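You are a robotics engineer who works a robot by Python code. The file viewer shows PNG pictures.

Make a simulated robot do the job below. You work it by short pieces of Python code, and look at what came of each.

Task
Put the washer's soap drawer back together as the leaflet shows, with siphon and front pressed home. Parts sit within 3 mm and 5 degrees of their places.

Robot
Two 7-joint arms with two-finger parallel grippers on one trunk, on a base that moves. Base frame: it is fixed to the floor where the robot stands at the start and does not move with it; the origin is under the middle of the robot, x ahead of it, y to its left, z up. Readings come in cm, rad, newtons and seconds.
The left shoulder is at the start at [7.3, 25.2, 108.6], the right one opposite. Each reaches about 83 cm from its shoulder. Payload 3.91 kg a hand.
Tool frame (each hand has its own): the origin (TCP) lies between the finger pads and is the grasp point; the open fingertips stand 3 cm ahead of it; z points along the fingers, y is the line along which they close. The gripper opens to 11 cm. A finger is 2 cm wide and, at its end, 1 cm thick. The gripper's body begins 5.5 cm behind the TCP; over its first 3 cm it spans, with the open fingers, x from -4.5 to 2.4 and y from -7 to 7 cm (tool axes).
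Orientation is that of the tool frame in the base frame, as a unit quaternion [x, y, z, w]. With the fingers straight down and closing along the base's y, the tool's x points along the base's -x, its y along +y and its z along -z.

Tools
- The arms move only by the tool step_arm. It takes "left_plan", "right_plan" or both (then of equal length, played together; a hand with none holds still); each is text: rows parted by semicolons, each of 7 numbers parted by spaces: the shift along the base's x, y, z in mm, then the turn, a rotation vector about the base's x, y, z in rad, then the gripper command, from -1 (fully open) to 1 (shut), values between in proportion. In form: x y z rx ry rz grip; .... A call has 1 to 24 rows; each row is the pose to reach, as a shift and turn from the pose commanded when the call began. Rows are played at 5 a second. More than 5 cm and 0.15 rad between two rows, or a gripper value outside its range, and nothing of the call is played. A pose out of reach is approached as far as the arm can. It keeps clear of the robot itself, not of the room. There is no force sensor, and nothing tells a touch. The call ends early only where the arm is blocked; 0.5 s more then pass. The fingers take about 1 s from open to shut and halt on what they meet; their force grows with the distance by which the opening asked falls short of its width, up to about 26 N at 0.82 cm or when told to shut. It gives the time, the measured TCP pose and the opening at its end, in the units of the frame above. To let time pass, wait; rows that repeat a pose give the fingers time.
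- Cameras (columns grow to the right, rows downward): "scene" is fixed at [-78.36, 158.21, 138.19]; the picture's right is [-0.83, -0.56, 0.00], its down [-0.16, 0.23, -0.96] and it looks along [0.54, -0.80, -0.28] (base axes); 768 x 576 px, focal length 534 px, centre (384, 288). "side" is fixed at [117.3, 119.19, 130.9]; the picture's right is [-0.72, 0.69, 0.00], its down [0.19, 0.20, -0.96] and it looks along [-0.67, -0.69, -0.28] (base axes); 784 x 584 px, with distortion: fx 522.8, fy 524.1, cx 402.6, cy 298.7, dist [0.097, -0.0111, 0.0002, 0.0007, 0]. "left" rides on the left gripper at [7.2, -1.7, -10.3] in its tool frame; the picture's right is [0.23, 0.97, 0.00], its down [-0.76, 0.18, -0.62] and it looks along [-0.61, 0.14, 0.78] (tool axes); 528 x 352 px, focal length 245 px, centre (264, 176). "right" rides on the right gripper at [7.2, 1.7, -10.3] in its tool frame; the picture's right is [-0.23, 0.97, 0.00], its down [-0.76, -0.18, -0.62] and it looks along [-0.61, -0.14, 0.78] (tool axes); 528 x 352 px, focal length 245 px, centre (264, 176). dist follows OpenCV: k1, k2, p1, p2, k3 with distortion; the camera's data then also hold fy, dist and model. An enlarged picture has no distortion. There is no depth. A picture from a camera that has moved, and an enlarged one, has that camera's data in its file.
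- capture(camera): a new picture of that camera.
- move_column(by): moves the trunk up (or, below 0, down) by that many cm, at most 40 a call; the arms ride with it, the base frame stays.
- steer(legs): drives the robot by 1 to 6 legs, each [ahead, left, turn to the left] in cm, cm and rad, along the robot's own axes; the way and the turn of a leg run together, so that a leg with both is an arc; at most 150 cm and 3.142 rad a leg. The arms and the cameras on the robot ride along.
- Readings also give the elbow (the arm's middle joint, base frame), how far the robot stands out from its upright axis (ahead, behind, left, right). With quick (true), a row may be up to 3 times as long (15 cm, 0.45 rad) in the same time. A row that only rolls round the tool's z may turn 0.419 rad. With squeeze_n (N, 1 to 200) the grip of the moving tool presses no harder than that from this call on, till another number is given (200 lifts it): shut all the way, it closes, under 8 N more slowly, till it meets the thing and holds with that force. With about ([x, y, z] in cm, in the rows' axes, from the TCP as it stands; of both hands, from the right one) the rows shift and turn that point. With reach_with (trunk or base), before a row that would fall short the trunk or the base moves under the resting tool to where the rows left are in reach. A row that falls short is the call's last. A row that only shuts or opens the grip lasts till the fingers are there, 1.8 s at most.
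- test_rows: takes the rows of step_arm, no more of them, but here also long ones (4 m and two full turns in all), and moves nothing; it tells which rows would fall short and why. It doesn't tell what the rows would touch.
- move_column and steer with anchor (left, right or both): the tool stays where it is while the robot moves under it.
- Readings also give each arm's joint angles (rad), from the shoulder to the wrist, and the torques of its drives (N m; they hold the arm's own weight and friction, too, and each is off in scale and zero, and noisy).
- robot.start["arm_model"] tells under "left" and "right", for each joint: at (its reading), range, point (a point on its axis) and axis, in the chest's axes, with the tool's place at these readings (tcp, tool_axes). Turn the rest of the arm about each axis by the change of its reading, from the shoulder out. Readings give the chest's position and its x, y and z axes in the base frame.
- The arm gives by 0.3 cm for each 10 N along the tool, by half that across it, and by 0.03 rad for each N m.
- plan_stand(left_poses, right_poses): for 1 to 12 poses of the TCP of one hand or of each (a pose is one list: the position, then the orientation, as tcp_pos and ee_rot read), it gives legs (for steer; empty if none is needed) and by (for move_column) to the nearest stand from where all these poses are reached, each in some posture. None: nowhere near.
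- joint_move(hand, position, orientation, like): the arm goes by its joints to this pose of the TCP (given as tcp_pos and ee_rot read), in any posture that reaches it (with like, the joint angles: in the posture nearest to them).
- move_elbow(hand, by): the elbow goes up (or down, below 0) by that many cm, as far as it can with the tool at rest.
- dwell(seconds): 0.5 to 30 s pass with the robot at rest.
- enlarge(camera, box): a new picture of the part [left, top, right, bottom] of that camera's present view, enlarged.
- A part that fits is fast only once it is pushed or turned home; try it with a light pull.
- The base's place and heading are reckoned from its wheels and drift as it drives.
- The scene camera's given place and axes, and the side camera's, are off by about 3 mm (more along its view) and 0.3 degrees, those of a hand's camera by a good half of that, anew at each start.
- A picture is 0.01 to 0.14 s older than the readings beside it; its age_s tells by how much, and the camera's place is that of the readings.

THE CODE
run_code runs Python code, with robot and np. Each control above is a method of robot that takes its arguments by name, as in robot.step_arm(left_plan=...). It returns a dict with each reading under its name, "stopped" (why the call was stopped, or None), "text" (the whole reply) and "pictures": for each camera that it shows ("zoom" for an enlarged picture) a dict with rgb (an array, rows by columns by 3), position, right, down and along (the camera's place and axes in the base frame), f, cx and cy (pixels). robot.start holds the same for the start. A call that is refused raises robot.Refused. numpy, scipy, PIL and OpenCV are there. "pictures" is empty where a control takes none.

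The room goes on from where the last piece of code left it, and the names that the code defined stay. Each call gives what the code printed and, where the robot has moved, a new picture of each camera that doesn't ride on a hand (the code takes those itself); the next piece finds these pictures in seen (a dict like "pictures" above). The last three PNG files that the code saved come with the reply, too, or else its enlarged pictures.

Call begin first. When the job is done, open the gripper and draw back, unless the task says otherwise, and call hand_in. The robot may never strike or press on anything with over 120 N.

Request:
begin()

```text
The code runs in /workdir/runs/start0.
time_s: 0.0
left_tcp_pos: [37.46, 21.51, 114.06]
left_ee_rot: [0.0, 1.0, -0.001, 0.0]
left_grip_width: 11.02
left_joint angles: [2.475, 0.822, -1.185, 2.025, -1.009, 2.011, -1.758]
left_joint torques: [13.25, -1.93, 7.06, -2.81, -0.07, -0.04, -0.04]
left_elbow: [30.0, 47.73, 118.26]
right_tcp_pos: [41.9, -10.63, 111.56]
right_ee_rot: [-0.001, 1.0, 0.0, 0.001]
right_grip_width: 10.99
right_joint angles: [2.325, 0.466, -1.14, 1.845, -1.208, 2.011, -1.637]
right_joint torques: [15.07, 1.01, 7.7, -1.51, 0.05, -0.25, 0.01]
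right_elbow: [37.14, -37.98, 116.56]
trunk travel left (down, up): [-35.0, 16.4]
robot x, y, heading: [0.05, -0.22, -0.0]
stands out: [47.0, 30.6, 55.0, 44.8]
chest position: [5.61, -0.05, 109.61]
chest axes: [[0.8595, 0.0, -0.5112], [0.0, 1.0, 0.0], [0.5112, 0.0, 0.8595]]
at 0 s; pictures: scene, side
```

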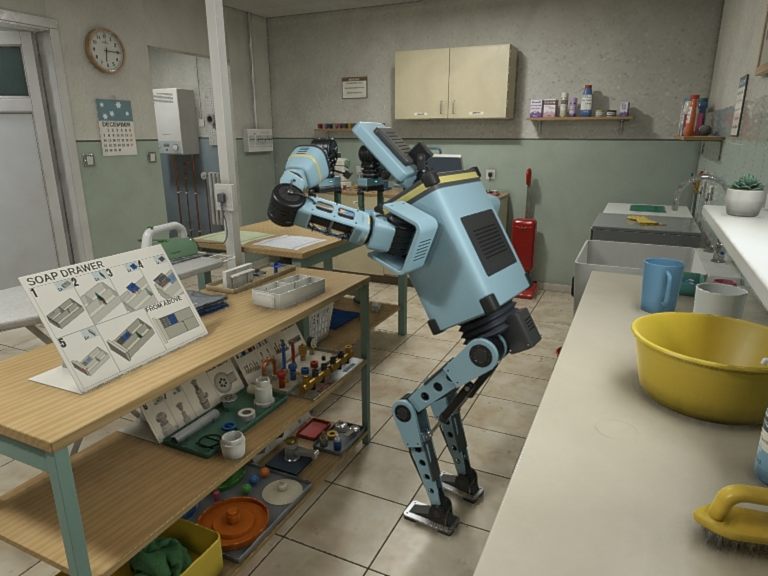

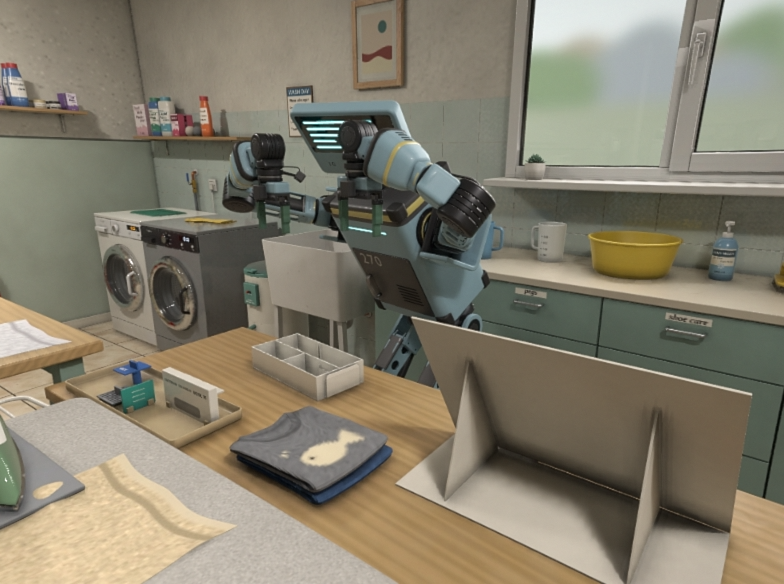

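```python
from PIL import Image
import cv2
def save(p,name):
    Image.fromarray(np.asarray(p['rgb']).astype(np.uint8)).save(name)
r=robot.enlarge(camera='scene',box=[10,240,220,400]); save(r['pictures']['zoom'],'a.png'); print(r['text'], r['pictures']['zoom']['rgb'].shape)
r=robot.capture(camera='left'); save(r['pictures']['left'],'b.png')
r=robot.capture(camera='right'); save(r['pictures']['right'],'c.png')
print(robot.start.keys())
print(robot.start['arm_model'])
```

```text
3.60 times; it has an f, cx and cy of its own (576, 768, 3)
dict_keys(['stopped', 'text', 'time_s', 'left_tcp_pos', 'left_ee_rot', 'left_grip_width', 'left_joint angles', 'left_joint torques', 'left_elbow', 'right_tcp_pos', 'right_ee_rot', 'right_grip_width', 'right_joint angles', 'right_joint torques', 'right_elbow', 'trunk travel left (down, up)', 'robot x, y, heading', 'stands out', 'chest position', 'chest axes', 'pictures', 'arm_model'])
{'left': {'at': [2.47523, 0.82188, -1.1849, 2.02545, -1.0088, 2.00992, -1.7579], 'range': [[-1.15192, 2.96706], [-0.40143, 2.56563], [-2.56563, 2.56563], [0.03491, 2.51327], [-2.86234, 2.86234], [-2.00713, 2.00713], [-3.00197, 3.00197]], 'point': [[2.0, 18.2, 0.0], [2.0, 25.2, 0.0], [6.2, 32.51, 5.34], [16.38, 47.68, 20.11], [16.95, 40.09, 27.02], [15.41, 21.53, 36.48], [18.22, 21.52, 31.76]], 'axis': [[0.0, -1.0, 0.0], [-0.786, 0.0, 0.6182], [-0.4209, -0.7324, -0.5352], [0.8986, -0.2563, -0.356], [0.0738, 0.8884, -0.4532], [0.8448, 0.1858, 0.5017], [-0.511, 0.0024, 0.8596]], 'slides': [False, False, False, False, False, False, False], 'tcp': [25.12, 21.49, 20.15], 'tool_axes': [[-0.8596, 0.0003, -0.511], [0.0014, 1.0, -0.0019], [0.511, -0.0024, -0.8596]]}, 'right': {'at': [2.32548, 0.46618, -1.13953, 1.84481, -1.20847, 2.00992, -1.63712], 'range': [[-1.15192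, 2.96706], [-0.40143, 2.56563], [-2.56563, 2.56563], [0.03491, 2.51327], [-2.86234, 2.86234], [-2.00713, 2.00713], [-3.00197, 3.00197]], 'point': [[2.0, -18.2, 0.0], [2.0, -25.2, 0.0], [8.5, -29.69, 6.11], [23.69, -37.72, 22.12], [23.95, -29.49, 28.26], [20.5, -10.63, 36.55], [23.31, -10.63, 31.82]], 'axis': [[0.0, -1.0, 0.0], [0.6851, 0.0, -0.7284], [0.6507, -0.4495, 0.612], [-0.7592, -0.3734, 0.533], [-0.1654, 0.9029, 0.3968], [-0.8577, 0.067, -0.5098], [0.511, 0.0005, -0.8596]], 'slides': [False, False, False, False, False, False, False], 'tcp': [30.21, -10.62, 20.22], 'tool_axes': [[-0.8596, 0.0007, -0.511], [0.0004, 1.0, 0.0008], [0.511, 0.0005, -0.8596]]}}
at 0 s; pictures: a.png, b.png, c.png
```

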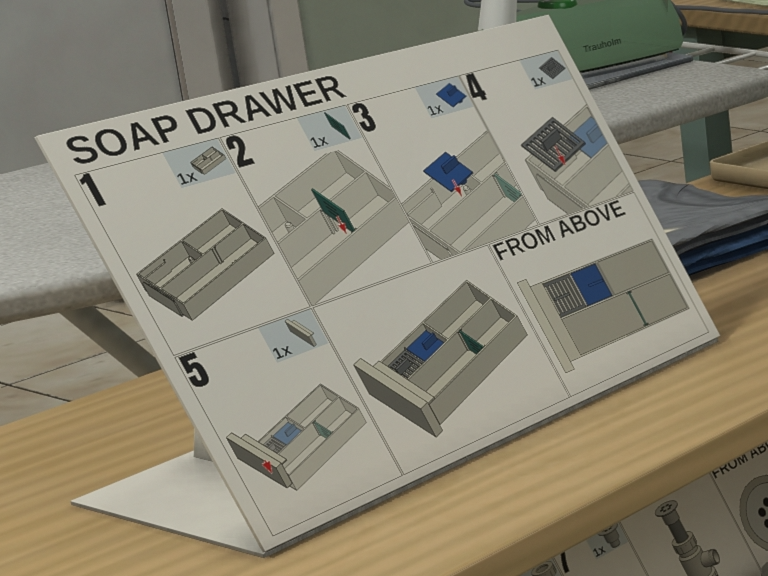

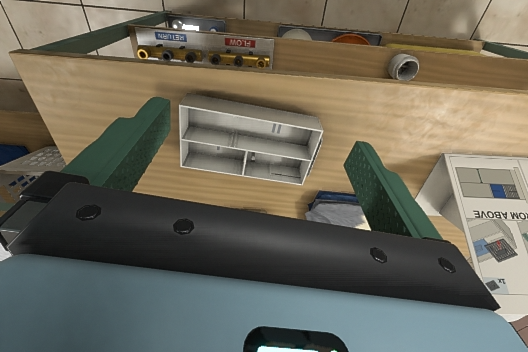

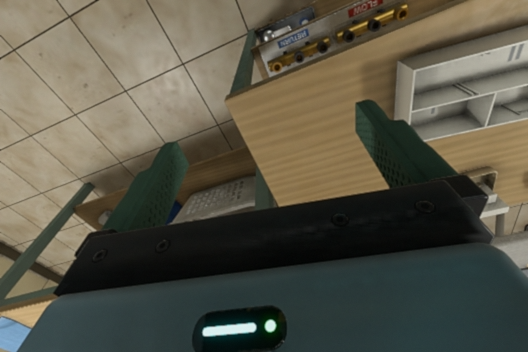

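```python
r=robot.enlarge(camera='scene',box=[25,265,125,340]); save(r['pictures']['zoom'],'a.png')
r=robot.enlarge(camera='scene',box=[105,250,205,325]); save(r['pictures']['zoom'],'b.png')
r=robot.enlarge(camera='scene',box=[60,295,200,400]); save(r['pictures']['zoom'],'c.png')
```

```text
at 0 s; pictures: a.png, b.png, c.png
```

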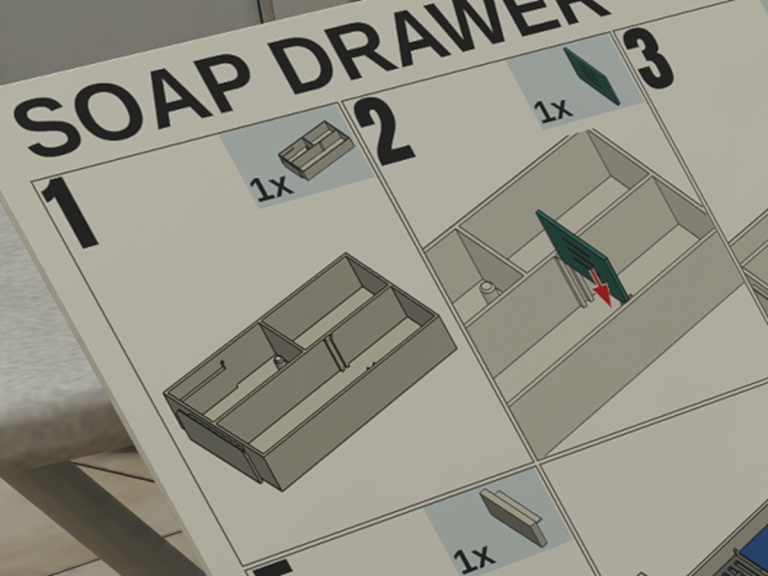

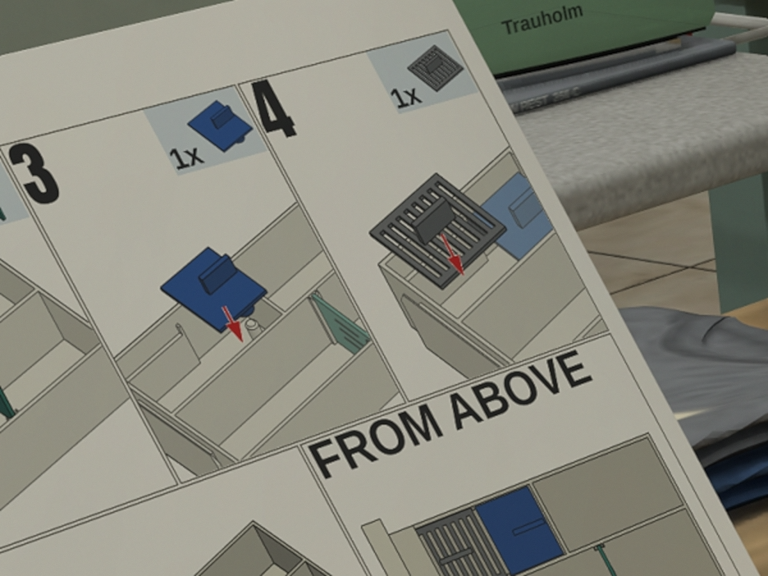

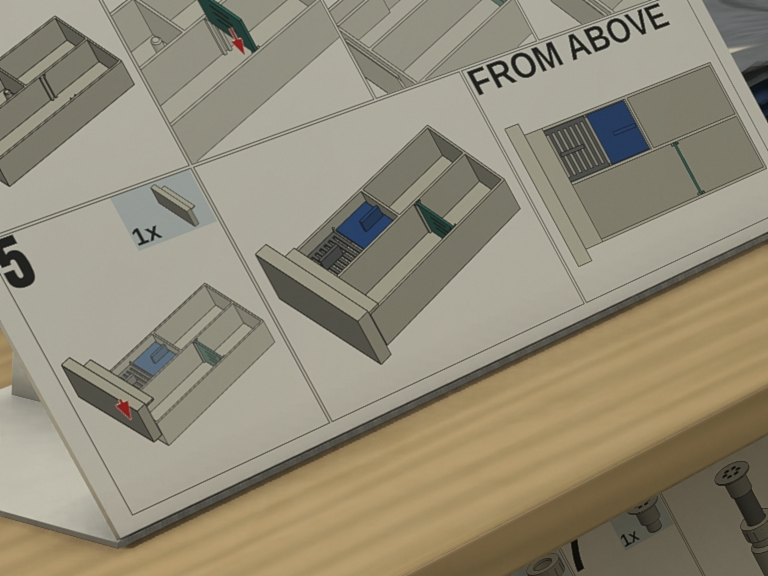

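```python
r=robot.enlarge(camera='side',box=[60,330,250,460]); save(r['pictures']['zoom'],'a.png')
r=robot.enlarge(camera='side',box=[240,315,375,415]); save(r['pictures']['zoom'],'b.png')
r=robot.enlarge(camera='scene',box=[195,235,335,340]); save(r['pictures']['zoom'],'c.png')
```

```text
at 0 s; pictures: a.png, b.png, c.png
```

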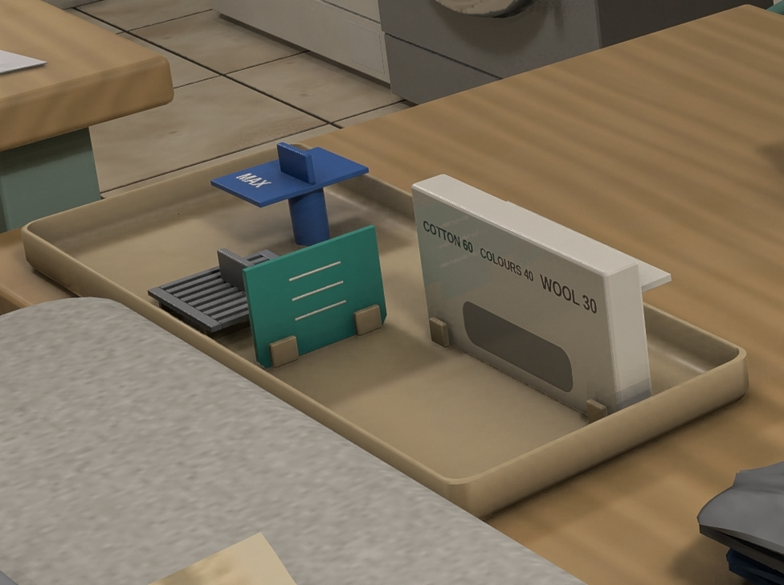

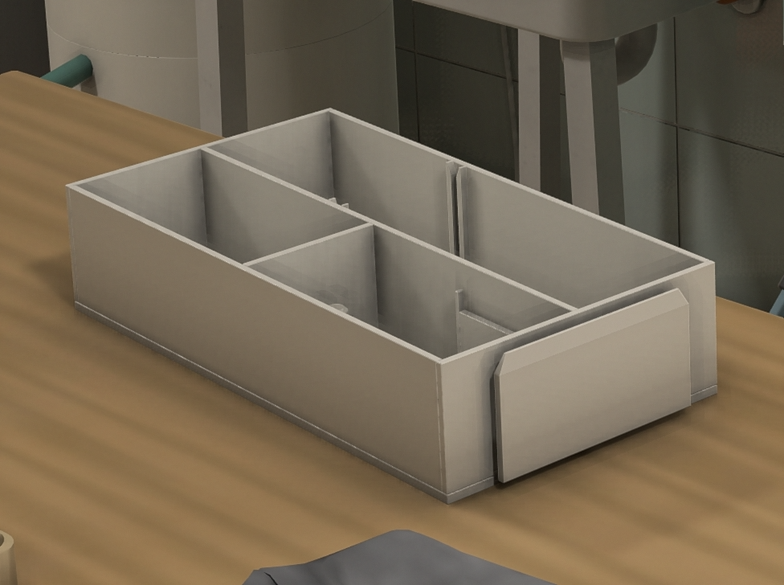

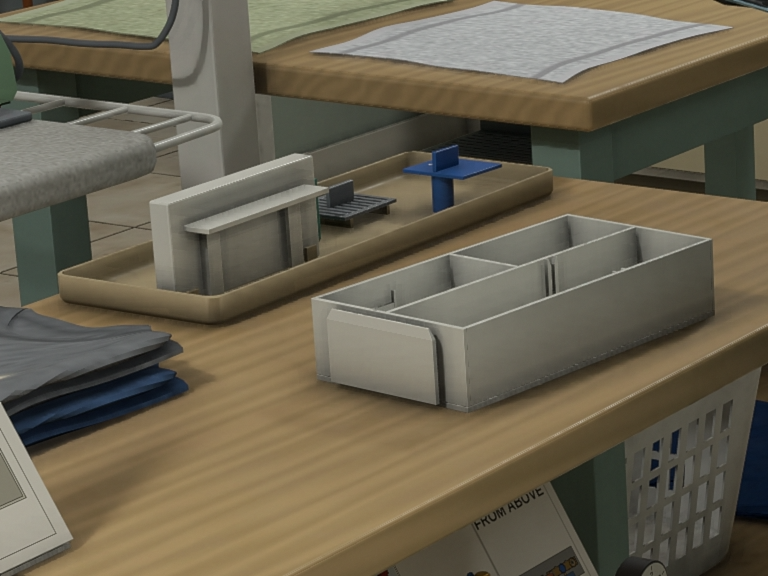

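```python
from scipy.spatial.transform import Rotation as Rot
np.set_printoptions(precision=3,suppress=True,linewidth=150)
def ray(p,u,v):
    f=p['f']; fy=p.get('fy',f)
    x=(u-p['cx'])/f; y=(v-p['cy'])/fy
    if p.get('dist') is not None and np.any(np.array(p['dist'])!=0):
        K=np.array([[f,0,p['cx']],[0,fy,p['cy']],[0,0,1.]])
        x,y=cv2.undistortPoints(np.array([[[u,v]]],float),K,np.array(p['dist'],float))[0,0]
    d=np.array(p['right'])*x+np.array(p['down'])*y+np.array(p['along'])
    return np.array(p['position'],float),d/np.linalg.norm(d)
def tri(*obs):
    A=np.zeros((3,3));b=np.zeros(3);rs=[]
    for p,u,v in obs:
        o,d=ray(p,u,v);M=np.eye(3)-np.outer(d,d);A+=M;b+=M@o;rs.append((o,M))
    X=np.linalg.solve(A,b)
    return X,[round(float(np.linalg.norm(M@(X-o))),2) for o,M in rs]
def onz(p,u,v,z):
    o,d=ray(p,u,v);return o+d*(z-o[2])/d[2]
def proj(p,X):
    X=np.asarray(X,float)-np.array(p['position'])
    z=X@np.array(p['along'])
    return np.stack([p['cx']+p['f']*(X@np.array(p['right']))/z,p['cy']+p.get('fy',p['f'])*(X@np.array(p['down']))/z],-1)
def zoom(cam,box,name=None):
    p=robot.enlarge(camera=cam,box=[int(b) for b in box])['pictures']['zoom']
    if name: save(p,name)
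    return p
S1=zoom('side',[60,330,250,460]);S2=zoom('side',[240,315,375,415]);C1=zoom('scene',[195,235,335,340])
print({k:v for k,v in S1.items() if k!='rgb'})
for n,a,b in [('front,+x top',(441,362),(312,298)),('front,-x top',(714,261),(465,328)),('back,+x top',(66,186),(569,214)),('back,-x top',(330,109),(712,238)),('front +x bottom',(448,502),(318,380)),('front -x bottom',(717,394),(469,411))]:
    print(n,*tri((S2,*a),(C1,*b)))
for n,a,b in [('fr top +y,+x',(604,277),(149,202)),('fr top +y,-x',(638,262),(164,206)),('fr top -y,-x',(443,174),(313,154)),('siph tab +y top',(310,153),(435,152)),('siph tab -y top',(281,143),(456,146)),('grid tab -y',(221,251),(351,181))]:
    print(n,*tri((S1,*a),(C1,*b)))
```

```text
{'position': array([117.3 , 119.19, 130.9 ]), 'right': array([-0.721,  0.693,  0.   ]), 'down': array([ 0.191,  0.199, -0.961]), 'along': array([-0.666, -0.693, -0.276]), 'f': 2271.6, 'cx': 1436.7, 'cy': -117.0, 'age_s': 0.1}
front,+x top [60.698 34.424 85.356] [0.05, 0.05]
front,-x top [47.7   33.917 85.372] [0.1, 0.1]
back,+x top [61.698  9.269 85.292] [0.07, 0.07]
back,-x top [48.796  8.923 85.366] [0.09, 0.09]
front +x bottom [60.687 34.419 79.849] [0.04, 0.04]
front -x bottom [47.759 33.962 79.895] [0.17, 0.17]
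fr top +y,+x [81.28  30.042 87.791] [0.08, 0.08]
fr top +y,-x [79.707 30.022 87.845] [0.03, 0.03]
fr top -y,-x [82.054 14.343 87.941] [0.09, 0.09]
siph tab +y top [83.776  0.415 85.194] [0.01, 0.01]
siph tab -y top [84.304 -2.389 85.056] [0.02, 0.02]
grid tab -y [89.453  4.02  82.793] [0.03, 0.03]
at 0 s; pictures: 011_zoom.png, 012_zoom.png, 013_zoom.png
```

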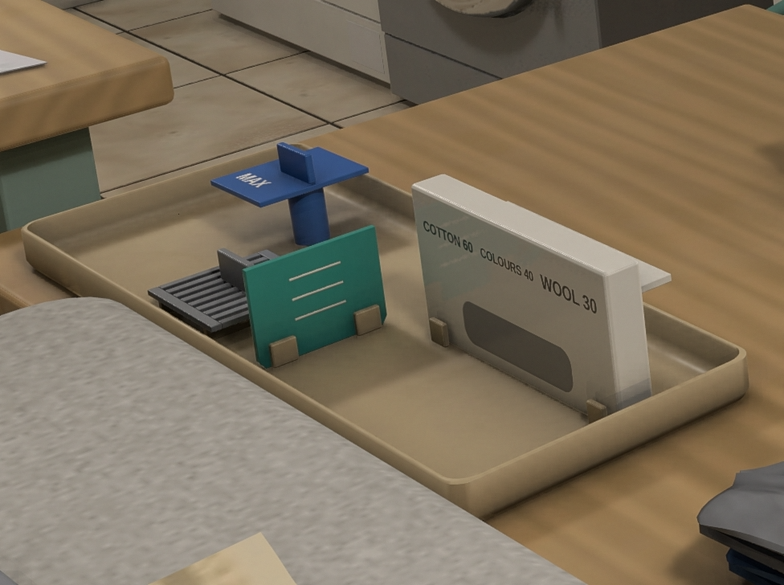

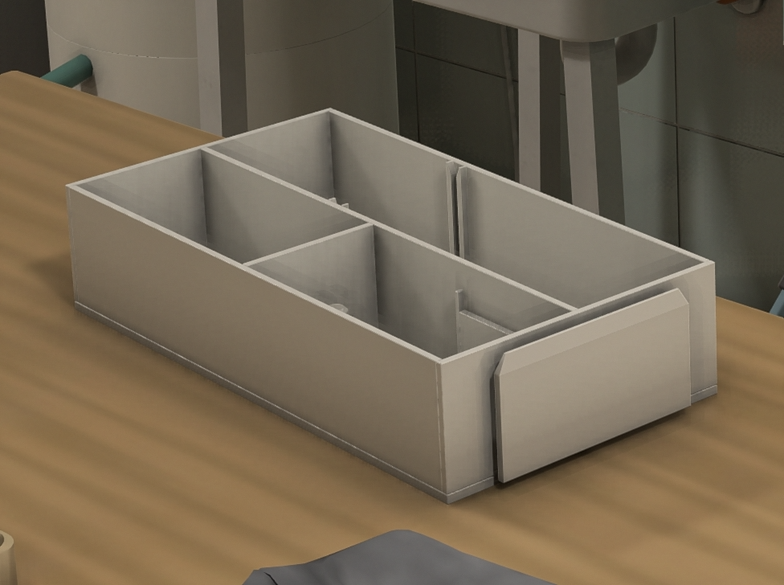

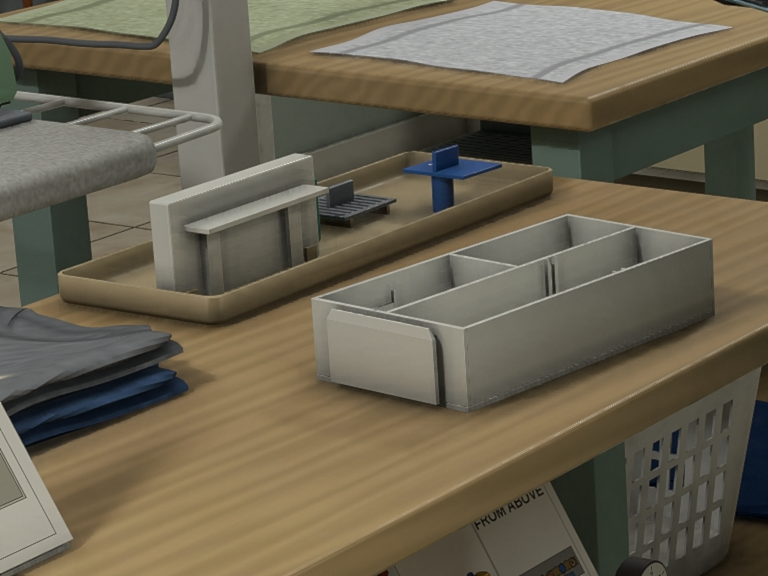

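```python
L0=robot.capture(camera='left')['pictures']['left'];R0=robot.capture(camera='right')['pictures']['right']
print(onz(L0,10,52,80),onz(L0,527,88,80),onz(R0,227,97,80))
def Rdown(yaw):  # yaw in deg about base z from the standard down pose
    return Rot.from_euler('z',yaw,degrees=True)*Rot.from_quat([0,1,0,0])
def pose(p,R): return [float(v) for v in list(p)+list(R.as_quat())]
P=[pose([87,12,86],Rdown(8)),pose([84,-1,86],Rdown(-82)),pose([89,5,84],Rdown(-82)),pose([81,22,87],Rdown(-82)),pose([51,20,86],Rdown(2)),pose([58,23,86],Rdown(-88)),pose([54,36,87],Rdown(2)),pose([87,12,100],Rdown(8))]
for kw in ['left_poses','right_poses']:
    r=robot.plan_stand(**{kw:P}); print(kw,r['text'])
print(robot.start['text'])
Sf=robot.start['pictures']['side'];Cf=robot.start['pictures']['scene']
print({k:v for k,v in Sf.items() if k!='rgb'})
```

```text
[ 48.72  -19.262  80.   ] [34.175 69.363 80.   ] [ 48.618 -18.738  80.   ]
left_poses legs: [[15.0, -15.0, 0.0], [0.0, 0.0, -1.047]]
by: 0.0
right_poses legs: [[15.0, 0.0, 0.0], [0.0, 0.0, 1.047]]
by: 0.0
time_s: 0.0
left_tcp_pos: [37.46, 21.51, 114.06]
left_ee_rot: [0.0, 1.0, -0.001, 0.0]
left_grip_width: 11.02
left_joint angles: [2.475, 0.822, -1.185, 2.025, -1.009, 2.011, -1.758]
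left_joint torques: [13.25, -1.93, 7.06, -2.81, -0.07, -0.04, -0.04]
left_elbow: [30.0, 47.73, 118.26]
right_tcp_pos: [41.9, -10.63, 111.56]
right_ee_rot: [-0.001, 1.0, 0.0, 0.001]
right_grip_width: 10.99
right_joint angles: [2.325, 0.466, -1.14, 1.845, -1.208, 2.011, -1.637]
right_joint torques: [15.07, 1.01, 7.7, -1.51, 0.05, -0.25, 0.01]
right_elbow: [37.14, -37.98, 116.56]
trunk travel left (down, up): [-35.0, 16.4]
robot x, y, heading: [0.05, -0.22, -0.0]
stands out: [47.0, 30.6, 55.0, 44.8]
chest position: [5.61, -0.05, 109.61]
chest axes: [[0.8595, 0.0, -0.5112], [0.0, 1.0, 0.0], [0.5112, 0.0, 0.8595]]
{'position': array([117.3 , 119.19, 130.9 ]), 'right': array([-0.721,  0.693,  0.   ]), 'down': array([ 0.191,  0.199, -0.961]), 'along': array([-0.666, -0.693, -0.276]), 'f': 522.8, 'cx': 402.6, 'cy': 298.7, 'fy': 524.1, 'dist': array([ 0.097, -0.011,  0.   ,  0.001,  0.   ]), 'model': 'radial', 'age_s': 0.1}
at 0 s; pictures: scene, side
```

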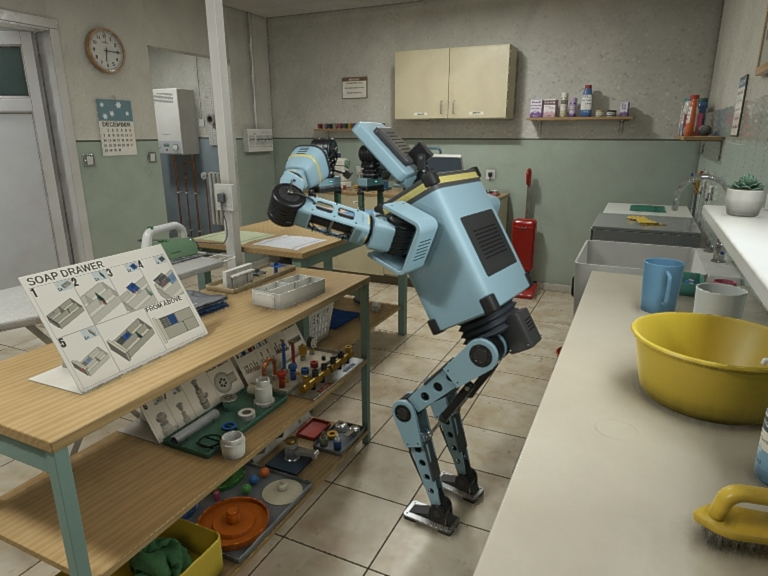

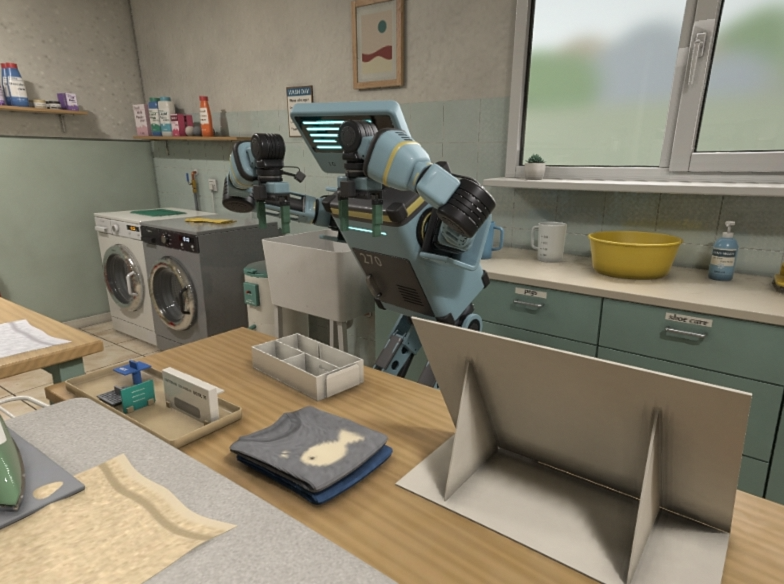

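```python
def ony(p,u,v,y):
    o,d=ray(p,u,v);return o+d*(y-o[1])/d[1]
print('knee',ony(Cf,393,410,12),'toe',onz(Cf,404,515,1),'toe r',onz(Cf,441,482,1), 'heel',onz(Cf,452,532,1))
print('shelf edge',onz(Cf,368,278,80),onz(Cf,50,443,80),'leg foot',onz(Cf,367,444,0))
AM=robot.start['arm_model']
def fk_chest(hand,q,full=False):
    m=AM[hand];R=np.eye(3);t=np.zeros(3);pts=[]
    for i in range(7):
        a=np.array(m['axis'][i]);a=a/np.linalg.norm(a);p=np.array(m['point'][i])
        pts.append(R@p+t)
        Ri=Rot.from_rotvec(a*(q[i]-m['at'][i])).as_matrix()
        t=R@(p-Ri@p)+t;R=R@Ri
    T=np.array(m['tool_axes']).T
    return (R@np.array(m['tcp'])+t,R@T,np.array(pts))
def fk(hand,q,cp,ca):
    p,R,pts=fk_chest(hand,q);C=np.array(ca).T
    return C@p+np.array(cp),C@R,pts@C.T+np.array(cp)
s=robot.start
for h in ['left','right']:
    print(fk(h,s[h+'_joint angles'],s['chest position'],s['chest axes']))
```

```text
knee [15.826 12.    41.63 ] toe [ 9.154 14.381  1.   ] toe r [  6.95  -10.787   1.   ] heel [-9.793 12.342  1.   ]
shelf edge [ 47.341 -17.094  80.   ] [ 27.035 118.335  80.   ] leg foot [ 49.241 -17.811   0.   ]
(array([ 37.512,  21.466, 114.084]), array([[-1.   , -0.   , -0.001],
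       [-0.   ,  1.   , -0.002],
       [ 0.001, -0.001, -1.   ]]), array([[  7.329,  18.15 , 108.588],
       [  7.329,  25.15 , 108.588],
       [ 13.668,  32.461, 111.029],
       [ 29.969,  47.633, 118.515],
       [ 33.997,  40.046, 124.163],
       [ 37.522,  21.49 , 133.084],
       [ 37.522,  21.485, 127.59 ]]))
(array([ 41.899, -10.685, 111.514]), array([[-1.   ,  0.   , -0.001],
       [ 0.   ,  1.   , -0.001],
       [ 0.001, -0.001, -1.   ]]), array([[  7.329, -18.25 , 108.588],
       [  7.329, -25.25 , 108.588],
       [ 16.041, -29.738, 110.512],
       [ 37.286, -37.764, 116.497],
       [ 40.649, -29.53 , 121.635],
       [ 41.923, -10.665, 130.513],
       [ 41.914, -10.674, 125.011]]))
at 0 s; pictures: none, as the robot has not moved
```

```python
def show(r,keys=('stopped','time_s','left_tcp_pos','left_ee_rot','left_grip_width','left_joint angles','left_elbow','right_tcp_pos','right_ee_rot','right_grip_width','robot x, y, heading','chest position')):
    for k in keys: print(k,':',r.get(k),end=' | ')
    print()
r=robot.move_column(by=-8); print(r['text'])
r=robot.move_column(by=18); print(r['text'])
```

```text
time_s: 1.6
left_tcp_pos: [37.46, 21.49, 106.2]
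left_ee_rot: [0.0, 1.0, -0.001, -0.001]
left_grip_width: 11.02
left_joint angles: [2.539, 0.831, -1.154, 2.068, -0.984, 2.012, -1.716]
left_joint torques: [12.49, -1.24, 6.68, -2.77, -0.13, -0.14, -0.08]
left_elbow: [30.86, 47.75, 110.52]
right_tcp_pos: [41.83, -10.69, 103.57]
right_ee_rot: [0.0, 1.0, 0.001, 0.001]
right_grip_width: 10.99
right_joint angles: [2.393, 0.471, -1.121, 1.894, -1.192, 2.009, -1.59]
right_joint torques: [14.27, 1.53, 7.4, -1.42, -0.05, -0.34, -0.03]
right_elbow: [38.84, -37.88, 108.55]
trunk travel left (down, up): [-27.0, 24.4]
robot x, y, heading: [0.04, -0.22, -0.0]
stands out: [47.6, 32.0, 55.3, 45.1]
chest position: [7.01, 0.02, 102.09]
chest axes: [[0.8168, 0.0, -0.5769], [0.0, 1.0, 0.0], [0.5769, 0.0, 0.8168]]
time_s: 4.4
left_tcp_pos: [37.62, 21.54, 123.81]
left_ee_rot: [0.0, 1.0, -0.001, -0.004]
left_grip_width: 11.02
left_joint angles: [2.257, 0.801, -1.213, 1.958, -1.084, 2.009, -1.829]
left_joint torques: [14.8, -1.7, 7.88, -2.4, 0.03, 0.03, 0.02]
left_elbow: [28.27, 47.15, 128.72]
right_tcp_pos: [42.06, -10.6, 121.37]
right_ee_rot: [0.0, 1.0, 0.002, -0.003]
right_grip_width: 10.99
right_joint angles: [2.115, 0.454, -1.162, 1.768, -1.272, 2.007, -1.724]
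right_joint torques: [16.31, 0.98, 8.55, -0.78, 0.15, -0.17, 0.06]
right_elbow: [34.74, -37.62, 126.6]
trunk travel left (down, up): [-45.0, 6.4]
robot x, y, heading: [0.05, -0.22, -0.0]
stands out: [46.7, 28.0, 54.4, 44.5]
chest position: [2.82, 0.01, 120.11]
chest axes: [[0.9379, 0.0, -0.3468], [0.0, 1.0, 0.0], [0.3468, 0.0, 0.9379]]
at 4 s; pictures: scene, side
```

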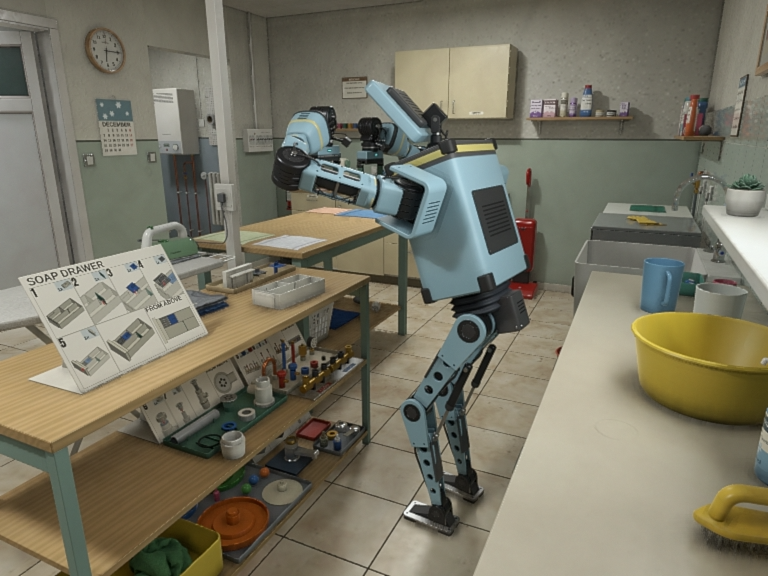

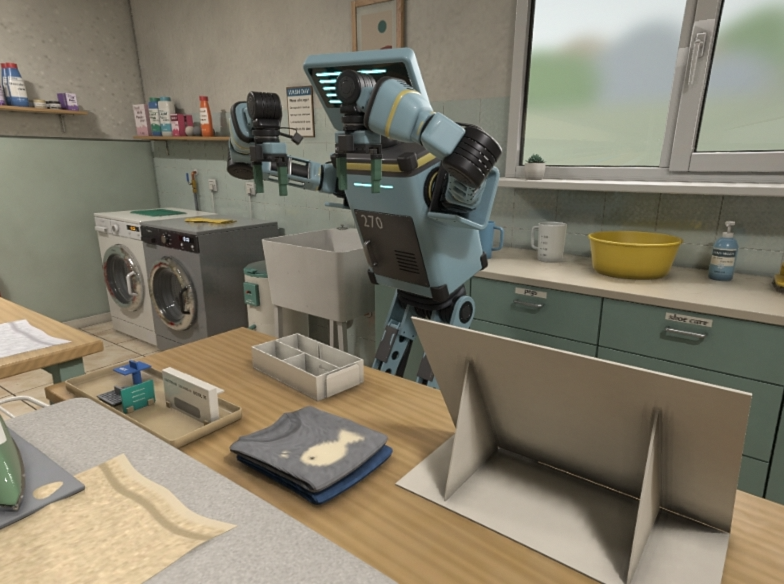

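```python
from scipy.optimize import least_squares
def ik(hand,p,R,cp,ca,q0=None,n=4,seed=0):
    rg=np.array(AM[hand]['range']);mid=rg.mean(1);hw=(rg[:,1]-rg[:,0])/2
    rs=np.random.RandomState(seed);best=None
    Rm=R.as_matrix()
    def f(q):
        pp,RR,_=fk(hand,q,cp,ca)
        return np.r_[(pp-p),30*Rot.from_matrix(RR@Rm.T).as_rotvec(),0.15*((q-mid)/hw)**4]
    for i in range(n):
        qq=np.clip(q0 if (q0 is not None and i==0) else np.array([1.6,0.6,-0.9,1.5,-1,1.3,0])+rs.randn(7)*np.array([.4,.3,.5,.4,.8,.4,1.5]),rg[:,0]+.01,rg[:,1]-.01)
        s=least_squares(f,qq,bounds=(rg[:,0],rg[:,1]),max_nfev=40)
        err=np.linalg.norm(s.fun[:6]);m=np.min(np.minimum(s.x-rg[:,0],rg[:,1]-s.x))
        if best is None or s.cost<best[0]: best=(s.cost,err,m,s.x)
        if err<0.05 and m>0.25:break
    return best[1:]
def chest(bx,by,hd,cx=5.61,cz=109.6,pit=0.5366):
    Rz=Rot.from_euler('z',hd,degrees=True)
    return Rz.apply([cx,0,cz])+[bx,by,0],(Rz*Rot.from_euler('y',pit)).as_matrix().T
PP=[('div',[87,12,85],8),('divP',[51,19,86],2),('sip',[84,-1,86],-82),('sip2',[84,-1,86],98),('grid',[89.3,5.3,84],-82),('grid2',[89.3,5.3,84],98),('sipP',[58,23,86],-88),('sipP2',[58,23,86],92),('fr',[81,22,88],-82),('frP',[54,36,88],2),('divH',[51,19,96],2)]
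import time
for hand,st in [('left',(24,-16,0)),('left',(26,-24,0)),('right',(21,24,12))]:
    t=time.time();cp,ca=chest(*st);print(hand,st)
    for n,p,y in PP:
        e,m,q=ik(hand,np.array(p),Rdown(y),cp,ca,n=2);print('  ',n,round(e,2),round(m,2),q.round(2))
    print(time.time()-t)
```

```text
left (24, -16, 0)
   div 0.01 0.53 [ 2.05  0.63 -1.61  1.22 -1.59  1.48 -2.41]
   divP 2.83 0.0 [ 1.5   1.62 -1.15  2.51 -1.65  1.45 -2.21]
   sip 0.0 0.4 [ 2.13  0.45 -1.72  1.35 -1.52  1.44  2.61]
   sip2 0.0 0.57 [ 2.13  0.45 -1.72  1.35 -1.52  1.44 -0.54]
   grid 0.0 0.58 [ 2.08  0.43 -1.7   1.05 -1.52  1.43  2.33]
   grid2 0.0 0.57 [ 2.07  0.43 -1.7   1.05 -1.53  1.43 -0.81]
   sipP 0.0 0.16 [ 0.36  1.76 -0.05  2.35 -1.6   1.28  2.4 ]
   sipP2 0.0 0.16 [ 0.39  1.67 -0.03  2.35 -1.63  1.37 -0.74]
   fr 0.01 0.39 [ 1.95  0.95 -1.38  1.48 -1.67  1.62  2.23]
   frP 0.0 0.28 [ 2.33 -0.12  1.79  2.17  1.49  1.28  1.16]
   divH 2.32 0.0 [ 1.68  1.62 -0.86  2.51 -1.28  1.73 -2.18]
2.7795729637145996
left (26, -24, 0)
   div 0.0 0.47 [ 2.06  0.81 -1.63  1.28 -1.58  1.47 -2.53]
   divP 0.23 0.0 [ 1.17  2.03 -1.02  2.51 -1.61  1.08 -2.5 ]
   sip 0.0 0.46 [ 2.11  0.67 -1.67  1.51 -1.57  1.47  2.54]
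   sip2 0.0 0.56 [ 2.13  0.67 -1.71  1.51 -1.55  1.45 -0.6 ]
   grid 0.0 0.58 [ 2.07  0.64 -1.69  1.19 -1.55  1.43  2.26]
   grid2 0.0 0.57 [ 2.07  0.64 -1.68  1.19 -1.55  1.43 -0.88]
   sipP 0.0 0.26 [ 1.08  1.86 -0.83  2.25 -1.54  1.2   2.09]
   sipP2 0.0 0.26 [ 1.03  1.88 -0.8   2.25 -1.53  1.18 -1.05]
   fr 0.0 0.36 [ 1.86  1.09 -1.26  1.44 -1.7   1.65  2.05]
   frP 0.0 0.52 [2.27 0.12 1.72 1.97 1.49 1.36 1.11]
   divH 0.0 0.01 [ 1.54  2.06 -0.89  2.5  -1.29  1.47 -2.59]
2.8725056648254395
right (21, 24, 12)
   div 0.01 0.5 [ 2.02  0.62 -1.56  1.28 -1.63  1.51 -2.41]
   divP 0.08 0.0 [ 2.16  0.56 -1.78  2.51 -1.68  1.43 -1.01]
   sip 0.0 0.45 [ 1.95  0.96 -1.45  1.51 -1.66  1.56 -0.96]
   sip2 0.0 0.52 [ 2.07  0.97 -1.62  1.51 -1.59  1.49  2.19]
   grid 0.0 0.57 [ 2.06  0.7  -1.68  1.19 -1.55  1.44 -1.01]
   grid2 0.0 0.57 [ 2.07  0.7  -1.68  1.19 -1.55  1.43  2.13]
   sipP 0.0 0.27 [ 2.17  0.52 -1.76  2.24 -1.63  1.42  0.33]
   sipP2 0.0 0.19 [ 2.19  0.51 -1.78  2.24 -1.62  1.39 -2.81]
   fr 0.0 0.55 [ 2.18  0.47 -1.73  1.44 -1.49  1.46 -0.54]
   frP 0.0 0.49 [ 2.22  0.08 -1.72  1.96 -1.52  1.4  -1.11]
   divH 0.0 0.02 [ 2.37  0.58 -1.54  2.5  -1.3   1.5  -1.06]
2.1549389362335205
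at 4 s; pictures: none, as the robot has not moved
```

```python
r=robot.steer(legs=[[0,-21,0],[22,0,0]]); show(r)
r=robot.move_column(by=-9); print(r['text']); ST=r
L=robot.capture(camera='left')['pictures']['left'];save(L,'a.png')
```

```text
stopped : stopped in leg 2: the robot was blocked (the scanner: something stands in the base's way); the commanded pose is now the measured one | time_s : 12.6 | left_tcp_pos : [57.57, 1.03, 123.99] | left_ee_rot : [0.0, 1.0, -0.001, 0.0] | left_grip_width : 11.02 | left_joint angles : [2.26, 0.801, -1.211, 1.962, -1.084, 2.009, -1.827] | left_elbow : [48.17, 26.44, 128.56] | right_tcp_pos : [62.06, -31.05, 121.59] | right_ee_rot : [-0.001, 1.0, 0.001, -0.002] | right_grip_width : 10.99 | robot x, y, heading : [19.64, -20.39, 0.005] | chest position : [22.92, -20.47, 120.3] | 
time_s: 14.2
left_tcp_pos: [57.61, 1.01, 115.05]
left_ee_rot: [0.0, 1.0, 0.0, 0.002]
left_grip_width: 11.02
left_joint angles: [2.436, 0.822, -1.175, 2.032, -1.026, 2.011, -1.758]
left_joint torques: [12.84, -1.23, 6.93, -2.45, 0.03, -0.03, -0.05]
left_elbow: [50.13, 27.14, 119.6]
right_tcp_pos: [61.9, -31.14, 112.71]
right_ee_rot: [0.0, 1.0, 0.001, 0.0]
right_grip_width: 10.99
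right_joint angles: [2.292, 0.466, -1.134, 1.845, -1.223, 2.012, -1.644]
right_joint torques: [14.73, 1.38, 7.45, -1.31, -0.05, -0.35, -0.01]
right_elbow: [56.79, -58.16, 117.8]
trunk travel left (down, up): [-36.2, 15.2]
robot x, y, heading: [19.64, -20.39, 0.005]
stands out: [47.0, 30.2, 55.0, 44.8]
chest position: [25.32, -20.5, 110.95]
chest axes: [[0.8685, -0.0004, -0.4957], [0.0005, 1.0, 0.0001], [0.4957, -0.0003, 0.8685]]
at 14 s; pictures: scene, side, a.png
```

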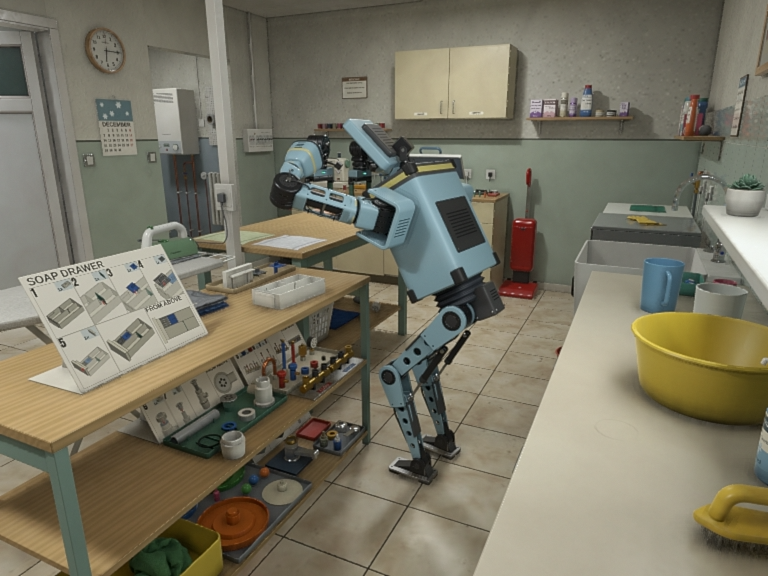

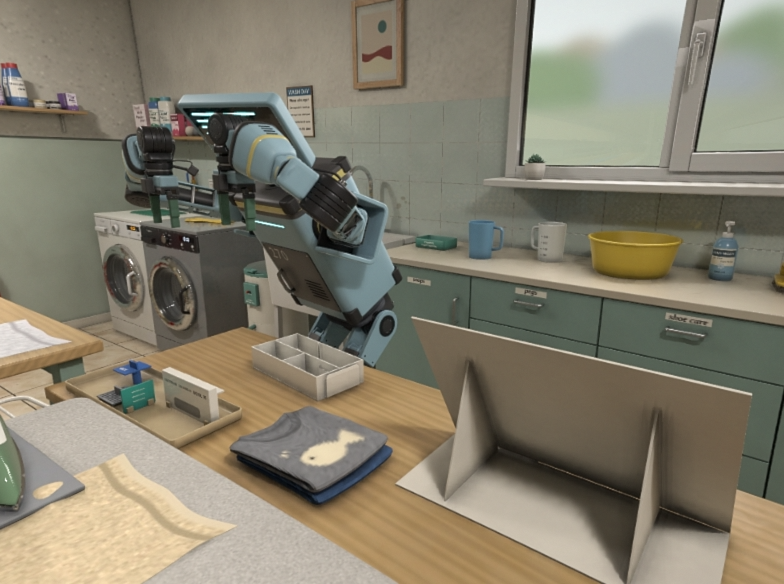

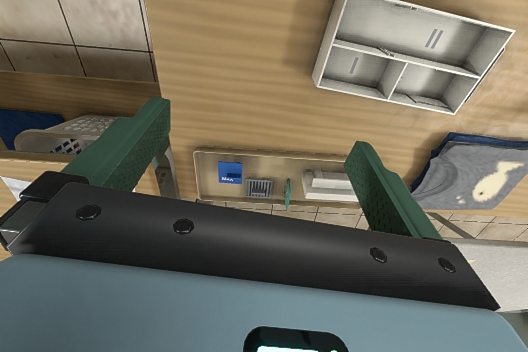

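```python
CMD={h:[np.array(ST[h+'_tcp_pos'],float),Rot.from_quat(ST[h+'_ee_rot']),-1.0] for h in ['left','right']}
def sync(r,hands=('left','right')):
    for h in hands:
        CMD[h][0]=np.array(r[h+'_tcp_pos'],float);CMD[h][1]=Rot.from_quat(r[h+'_ee_rot'])
def rowstr(h,p,R,g):
    d=(np.array(p)-CMD[h][0])*10;rv=(R*CMD[h][1].inv()).as_rotvec()
    return '%.2f %.2f %.2f %.5f %.5f %.5f %.4f'%(*d,*rv,g)
def gcmd(w): return float(np.clip(1-2*w/11.0,-1,1))
def goto(p=None,R=None,g=None,h='left',step=3.0,astep=0.12,hold=0,quiet=False,**kw):
    global ST
    p0,R0,g0=CMD[h]
    p=p0.copy() if p is None else np.array(p,float);R=R0 if R is None else R;g=g0 if g is None else g
    rv=(R*R0.inv()).as_rotvec()
    n=max(1,int(np.ceil(np.linalg.norm(p-p0)/step)),int(np.ceil(np.linalg.norm(rv)/astep)))
    way=[(p0+(p-p0)*i/n,Rot.from_rotvec(rv*i/n)*R0) for i in range(1,n+1)]+[(p,R)]*hold
    while way:
        ch,way=way[:24],way[24:]
        r=robot.step_arm(**{h+'_plan':'; '.join(rowstr(h,a,b,g) for a,b in ch)},**kw);ST=r
        CMD[h]=[ch[-1][0].copy(),ch[-1][1],g]
        if r['stopped']:
            print('STOPPED',r['stopped']);
            if 'measured' in r['stopped']: sync(r,[h])
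            break
    if not quiet: rep(h)
    return r
def rep(h='left'):
    r=ST;Rm=Rot.from_quat(r[h+'_ee_rot'])
    print(h,'t',r['time_s'],'pos',r[h+'_tcp_pos'],'err',(np.array(r[h+'_tcp_pos'])-CMD[h][0]).round(2),'roterr deg',np.degrees((Rm*CMD[h][1].inv()).as_rotvec()).round(2),'w',r[h+'_grip_width'],'q',np.round(r[h+'_joint angles'],2),'elb',r[h+'_elbow'],'chest',r['chest position'])
def test(ps,h='left'):
    r=robot.test_rows(**{h+'_plan':'; '.join(rowstr(h,p,R,-1) for p,R in ps)});print(r['text'])
test([([87,12,95],Rdown(8)),([87,12,85],Rdown(8)),([84,-1,95],Rdown(98)),([89.5,5.3,95],Rdown(98)),([89.5,5.3,84],Rdown(98)),([58,23,95],Rdown(92)),([58,23,86],Rdown(92)),([51,19,95],Rdown(2)),([51,19,85],Rdown(2))])
```

```text
every row is in reach
at 14 s; pictures: scene, side
```

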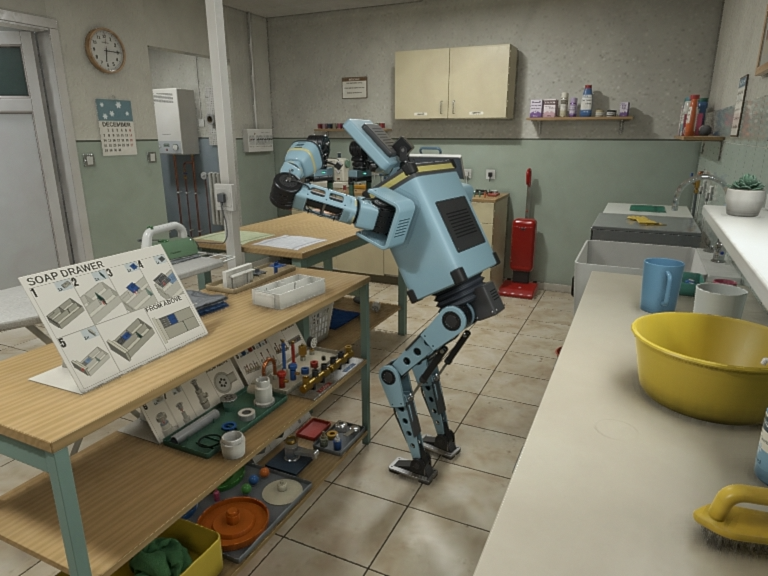

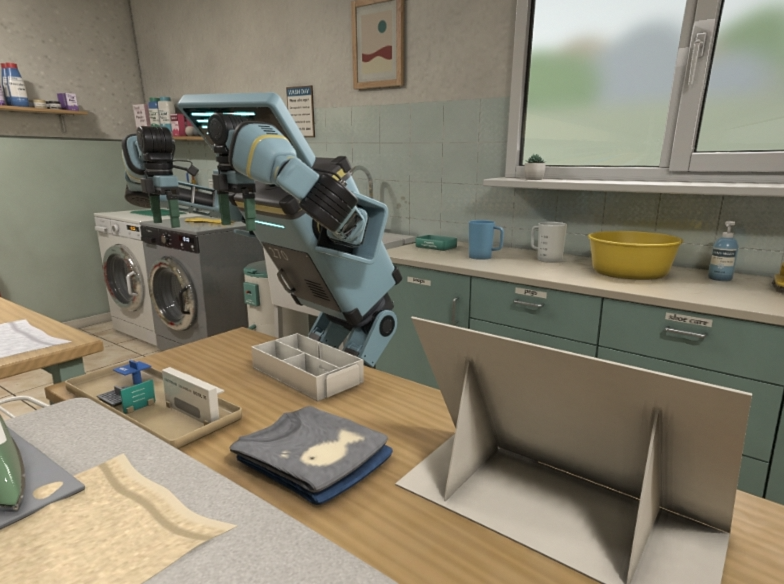

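```python
V={}
def cap(name,cam='left',z=None):
    p=robot.capture(camera=cam)['pictures'][cam]
    p=dict(p);p['tcp']=np.array(ST[cam+'_tcp_pos']) if cam in('left','right') else None
    p['rot']=Rot.from_quat(ST[cam+'_ee_rot']) if cam in('left','right') else None
    V[name]=p;return p
def zcap(name,box,cam='left',f=None):
    p=dict(zoom(cam,box,f))
    if cam in('left','right'):
        p['tcp']=np.array(ST[cam+'_tcp_pos']);p['rot']=Rot.from_quat(ST[cam+'_ee_rot'])
    V[name]=p;return p
goto([53,21,97],Rdown(0),hold=2)
p=cap('d1');save(p,'a.png')
p=zcap('d1z',[90,0,420,220],f='b.png');print({k:v for k,v in p.items() if k!='rgb'},p['rgb'].shape)
```

```text
left t 16.8 pos [53.1, 21.09, 96.91] err [ 0.1   0.09 -0.09] roterr deg [ 0.   -0.11  0.  ] w 11.02 q [ 2.13  1.64 -1.4   2.32 -1.42  1.73 -2.45] elb [27.79, 38.34, 110.38] chest [25.49, -20.46, 110.86]
{'position': array([ 45.9 ,  19.29, 107.37]), 'right': array([-0.227,  0.974, -0.004]), 'down': array([0.76 , 0.179, 0.624]), 'along': array([ 0.609,  0.139, -0.781]), 'f': 391.6, 'cx': 278.4, 'cy': 281.6, 'age_s': 0.122, 'tcp': array([53.1 , 21.09, 96.91]), 'rot': Rotation.from_matrix(array([[-1.   ,  0.   ,  0.002],
                            [ 0.   ,  1.   ,  0.   ],
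                            [-0.002,  0.   , -1.   ]]))} (352, 528, 3)
at 17 s; pictures: scene, side, a.png, b.png
```

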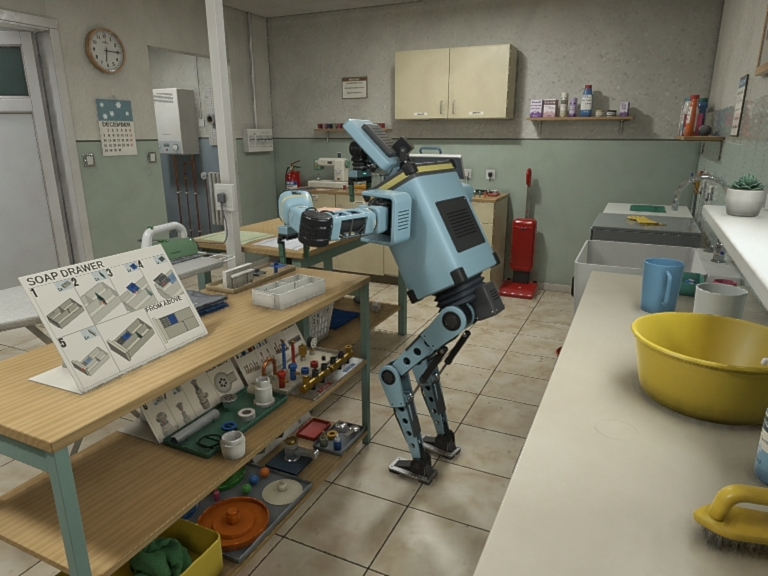

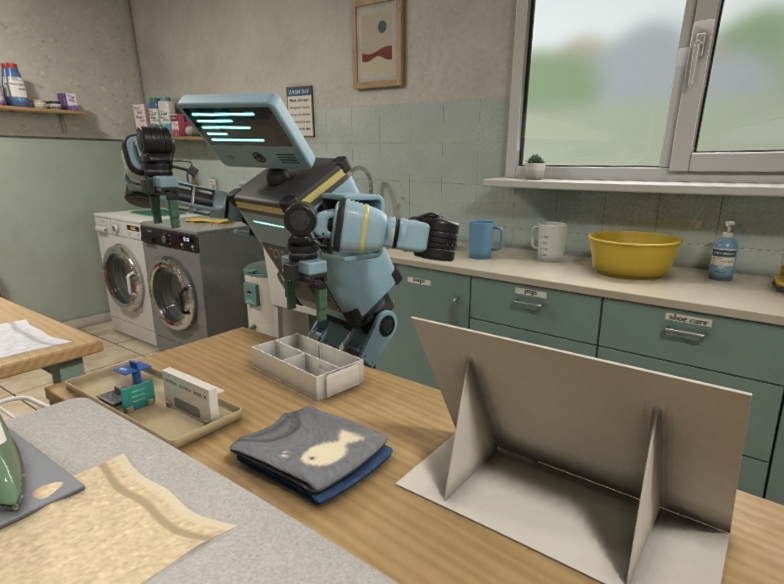

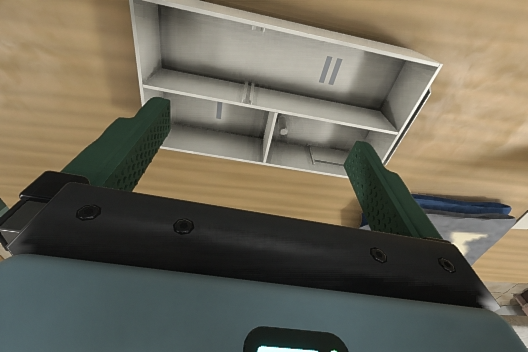

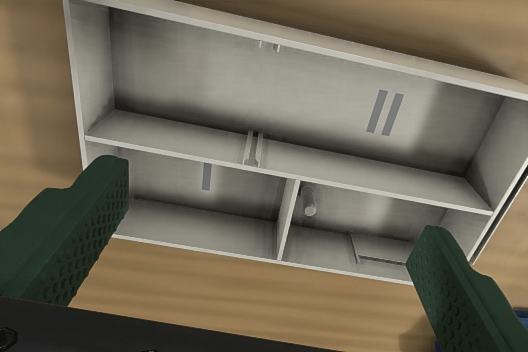

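```python
import os,glob
def hires(name,box=(0,0,528,264),k=4,cam='left'):
    W,H={'left':(528,352),'right':(528,352),'side':(784,584),'scene':(768,576)}[cam]
    base=robot.capture(camera=cam)['pictures'][cam]
    tw,th=W/k,H/k
    out=None
    xs=np.linspace(box[0],max(box[0],box[2]-tw),max(1,int(np.ceil((box[2]-box[0]-4)/(tw-4)))));ys=np.linspace(box[1],max(box[1],box[3]-th),max(1,int(np.ceil((box[3]-box[1]-4)/(th-4)))))
    F=base['f']*k;CX=(base['cx']-box[0])*k;CY=(base['cy']-box[1])*k
    ow,oh=int((box[2]-box[0])*k),int((box[3]-box[1])*k)
    acc=np.zeros((oh,ow,3),np.float32);wt=np.zeros((oh,ow),np.float32)
    for y in ys:
        for x in xs:
            z=robot.enlarge(camera=cam,box=[int(x),int(y),int(int(x)+round(tw)),int(int(y)+round(th))])['pictures']['zoom']
            s=F/z['f'];M=np.array([[s,0,CX-0.5-s*(z['cx']-0.5)],[0,s,CY-0.5-s*(z['cy']-0.5)]])
            im=z['rgb'].astype(np.float32);h_,w_=im.shape[:2]
            w=np.minimum.outer(np.minimum(np.arange(h_)+.1,h_-.9-np.arange(h_)),np.minimum(np.arange(w_)+.1,w_-.9-np.arange(w_))).astype(np.float32)
            ww=cv2.warpAffine(w,M,(ow,oh));acc+=cv2.warpAffine(im,M,(ow,oh),borderMode=cv2.BORDER_REPLICATE)*ww[...,None];wt+=ww
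    p=dict(rgb=(acc/np.maximum(wt,1e-6)[...,None]).clip(0,255).astype(np.uint8),position=np.array(z['position']),right=np.array(z['right']),down=np.array(z['down']),along=np.array(z['along']),f=F,cx=CX,cy=CY)
    if cam in('left','right'):
        p['tcp']=np.array(ST[cam+'_tcp_pos']);p['rot']=Rot.from_quat(ST[cam+'_ee_rot'])
    p['cam']=cam
    V[name]=p;return p
def crop(p,box,k=1):
    q=dict(p);x0,y0,x1,y1=[int(b) for b in box]
    im=p['rgb'][y0:y1,x0:x1]
    if k!=1: im=cv2.resize(im,None,fx=k,fy=k,interpolation=cv2.INTER_CUBIC)
    q['rgb']=im;q['f']=p['f']*k;q['cx']=(p['cx']-x0)*k;q['cy']=(p['cy']-y0)*k
    return q
t=time.time();p=hires('d1h',(110,0,470,200),4);print(time.time()-t,p['rgb'].shape);save(p,'a.png')
print(repr(p['right']),repr(p['position']),ST['left_ee_rot']); print(robot.capture(camera='left')['text'])
```

```text
8.076213359832764 (800, 1440, 3)
array([-0.227,  0.974, -0.004]) array([ 45.9 ,  19.29, 107.37]) [0.0, 1.0, 0.0, 0.001]
taken
at 17 s; pictures: a.png
```

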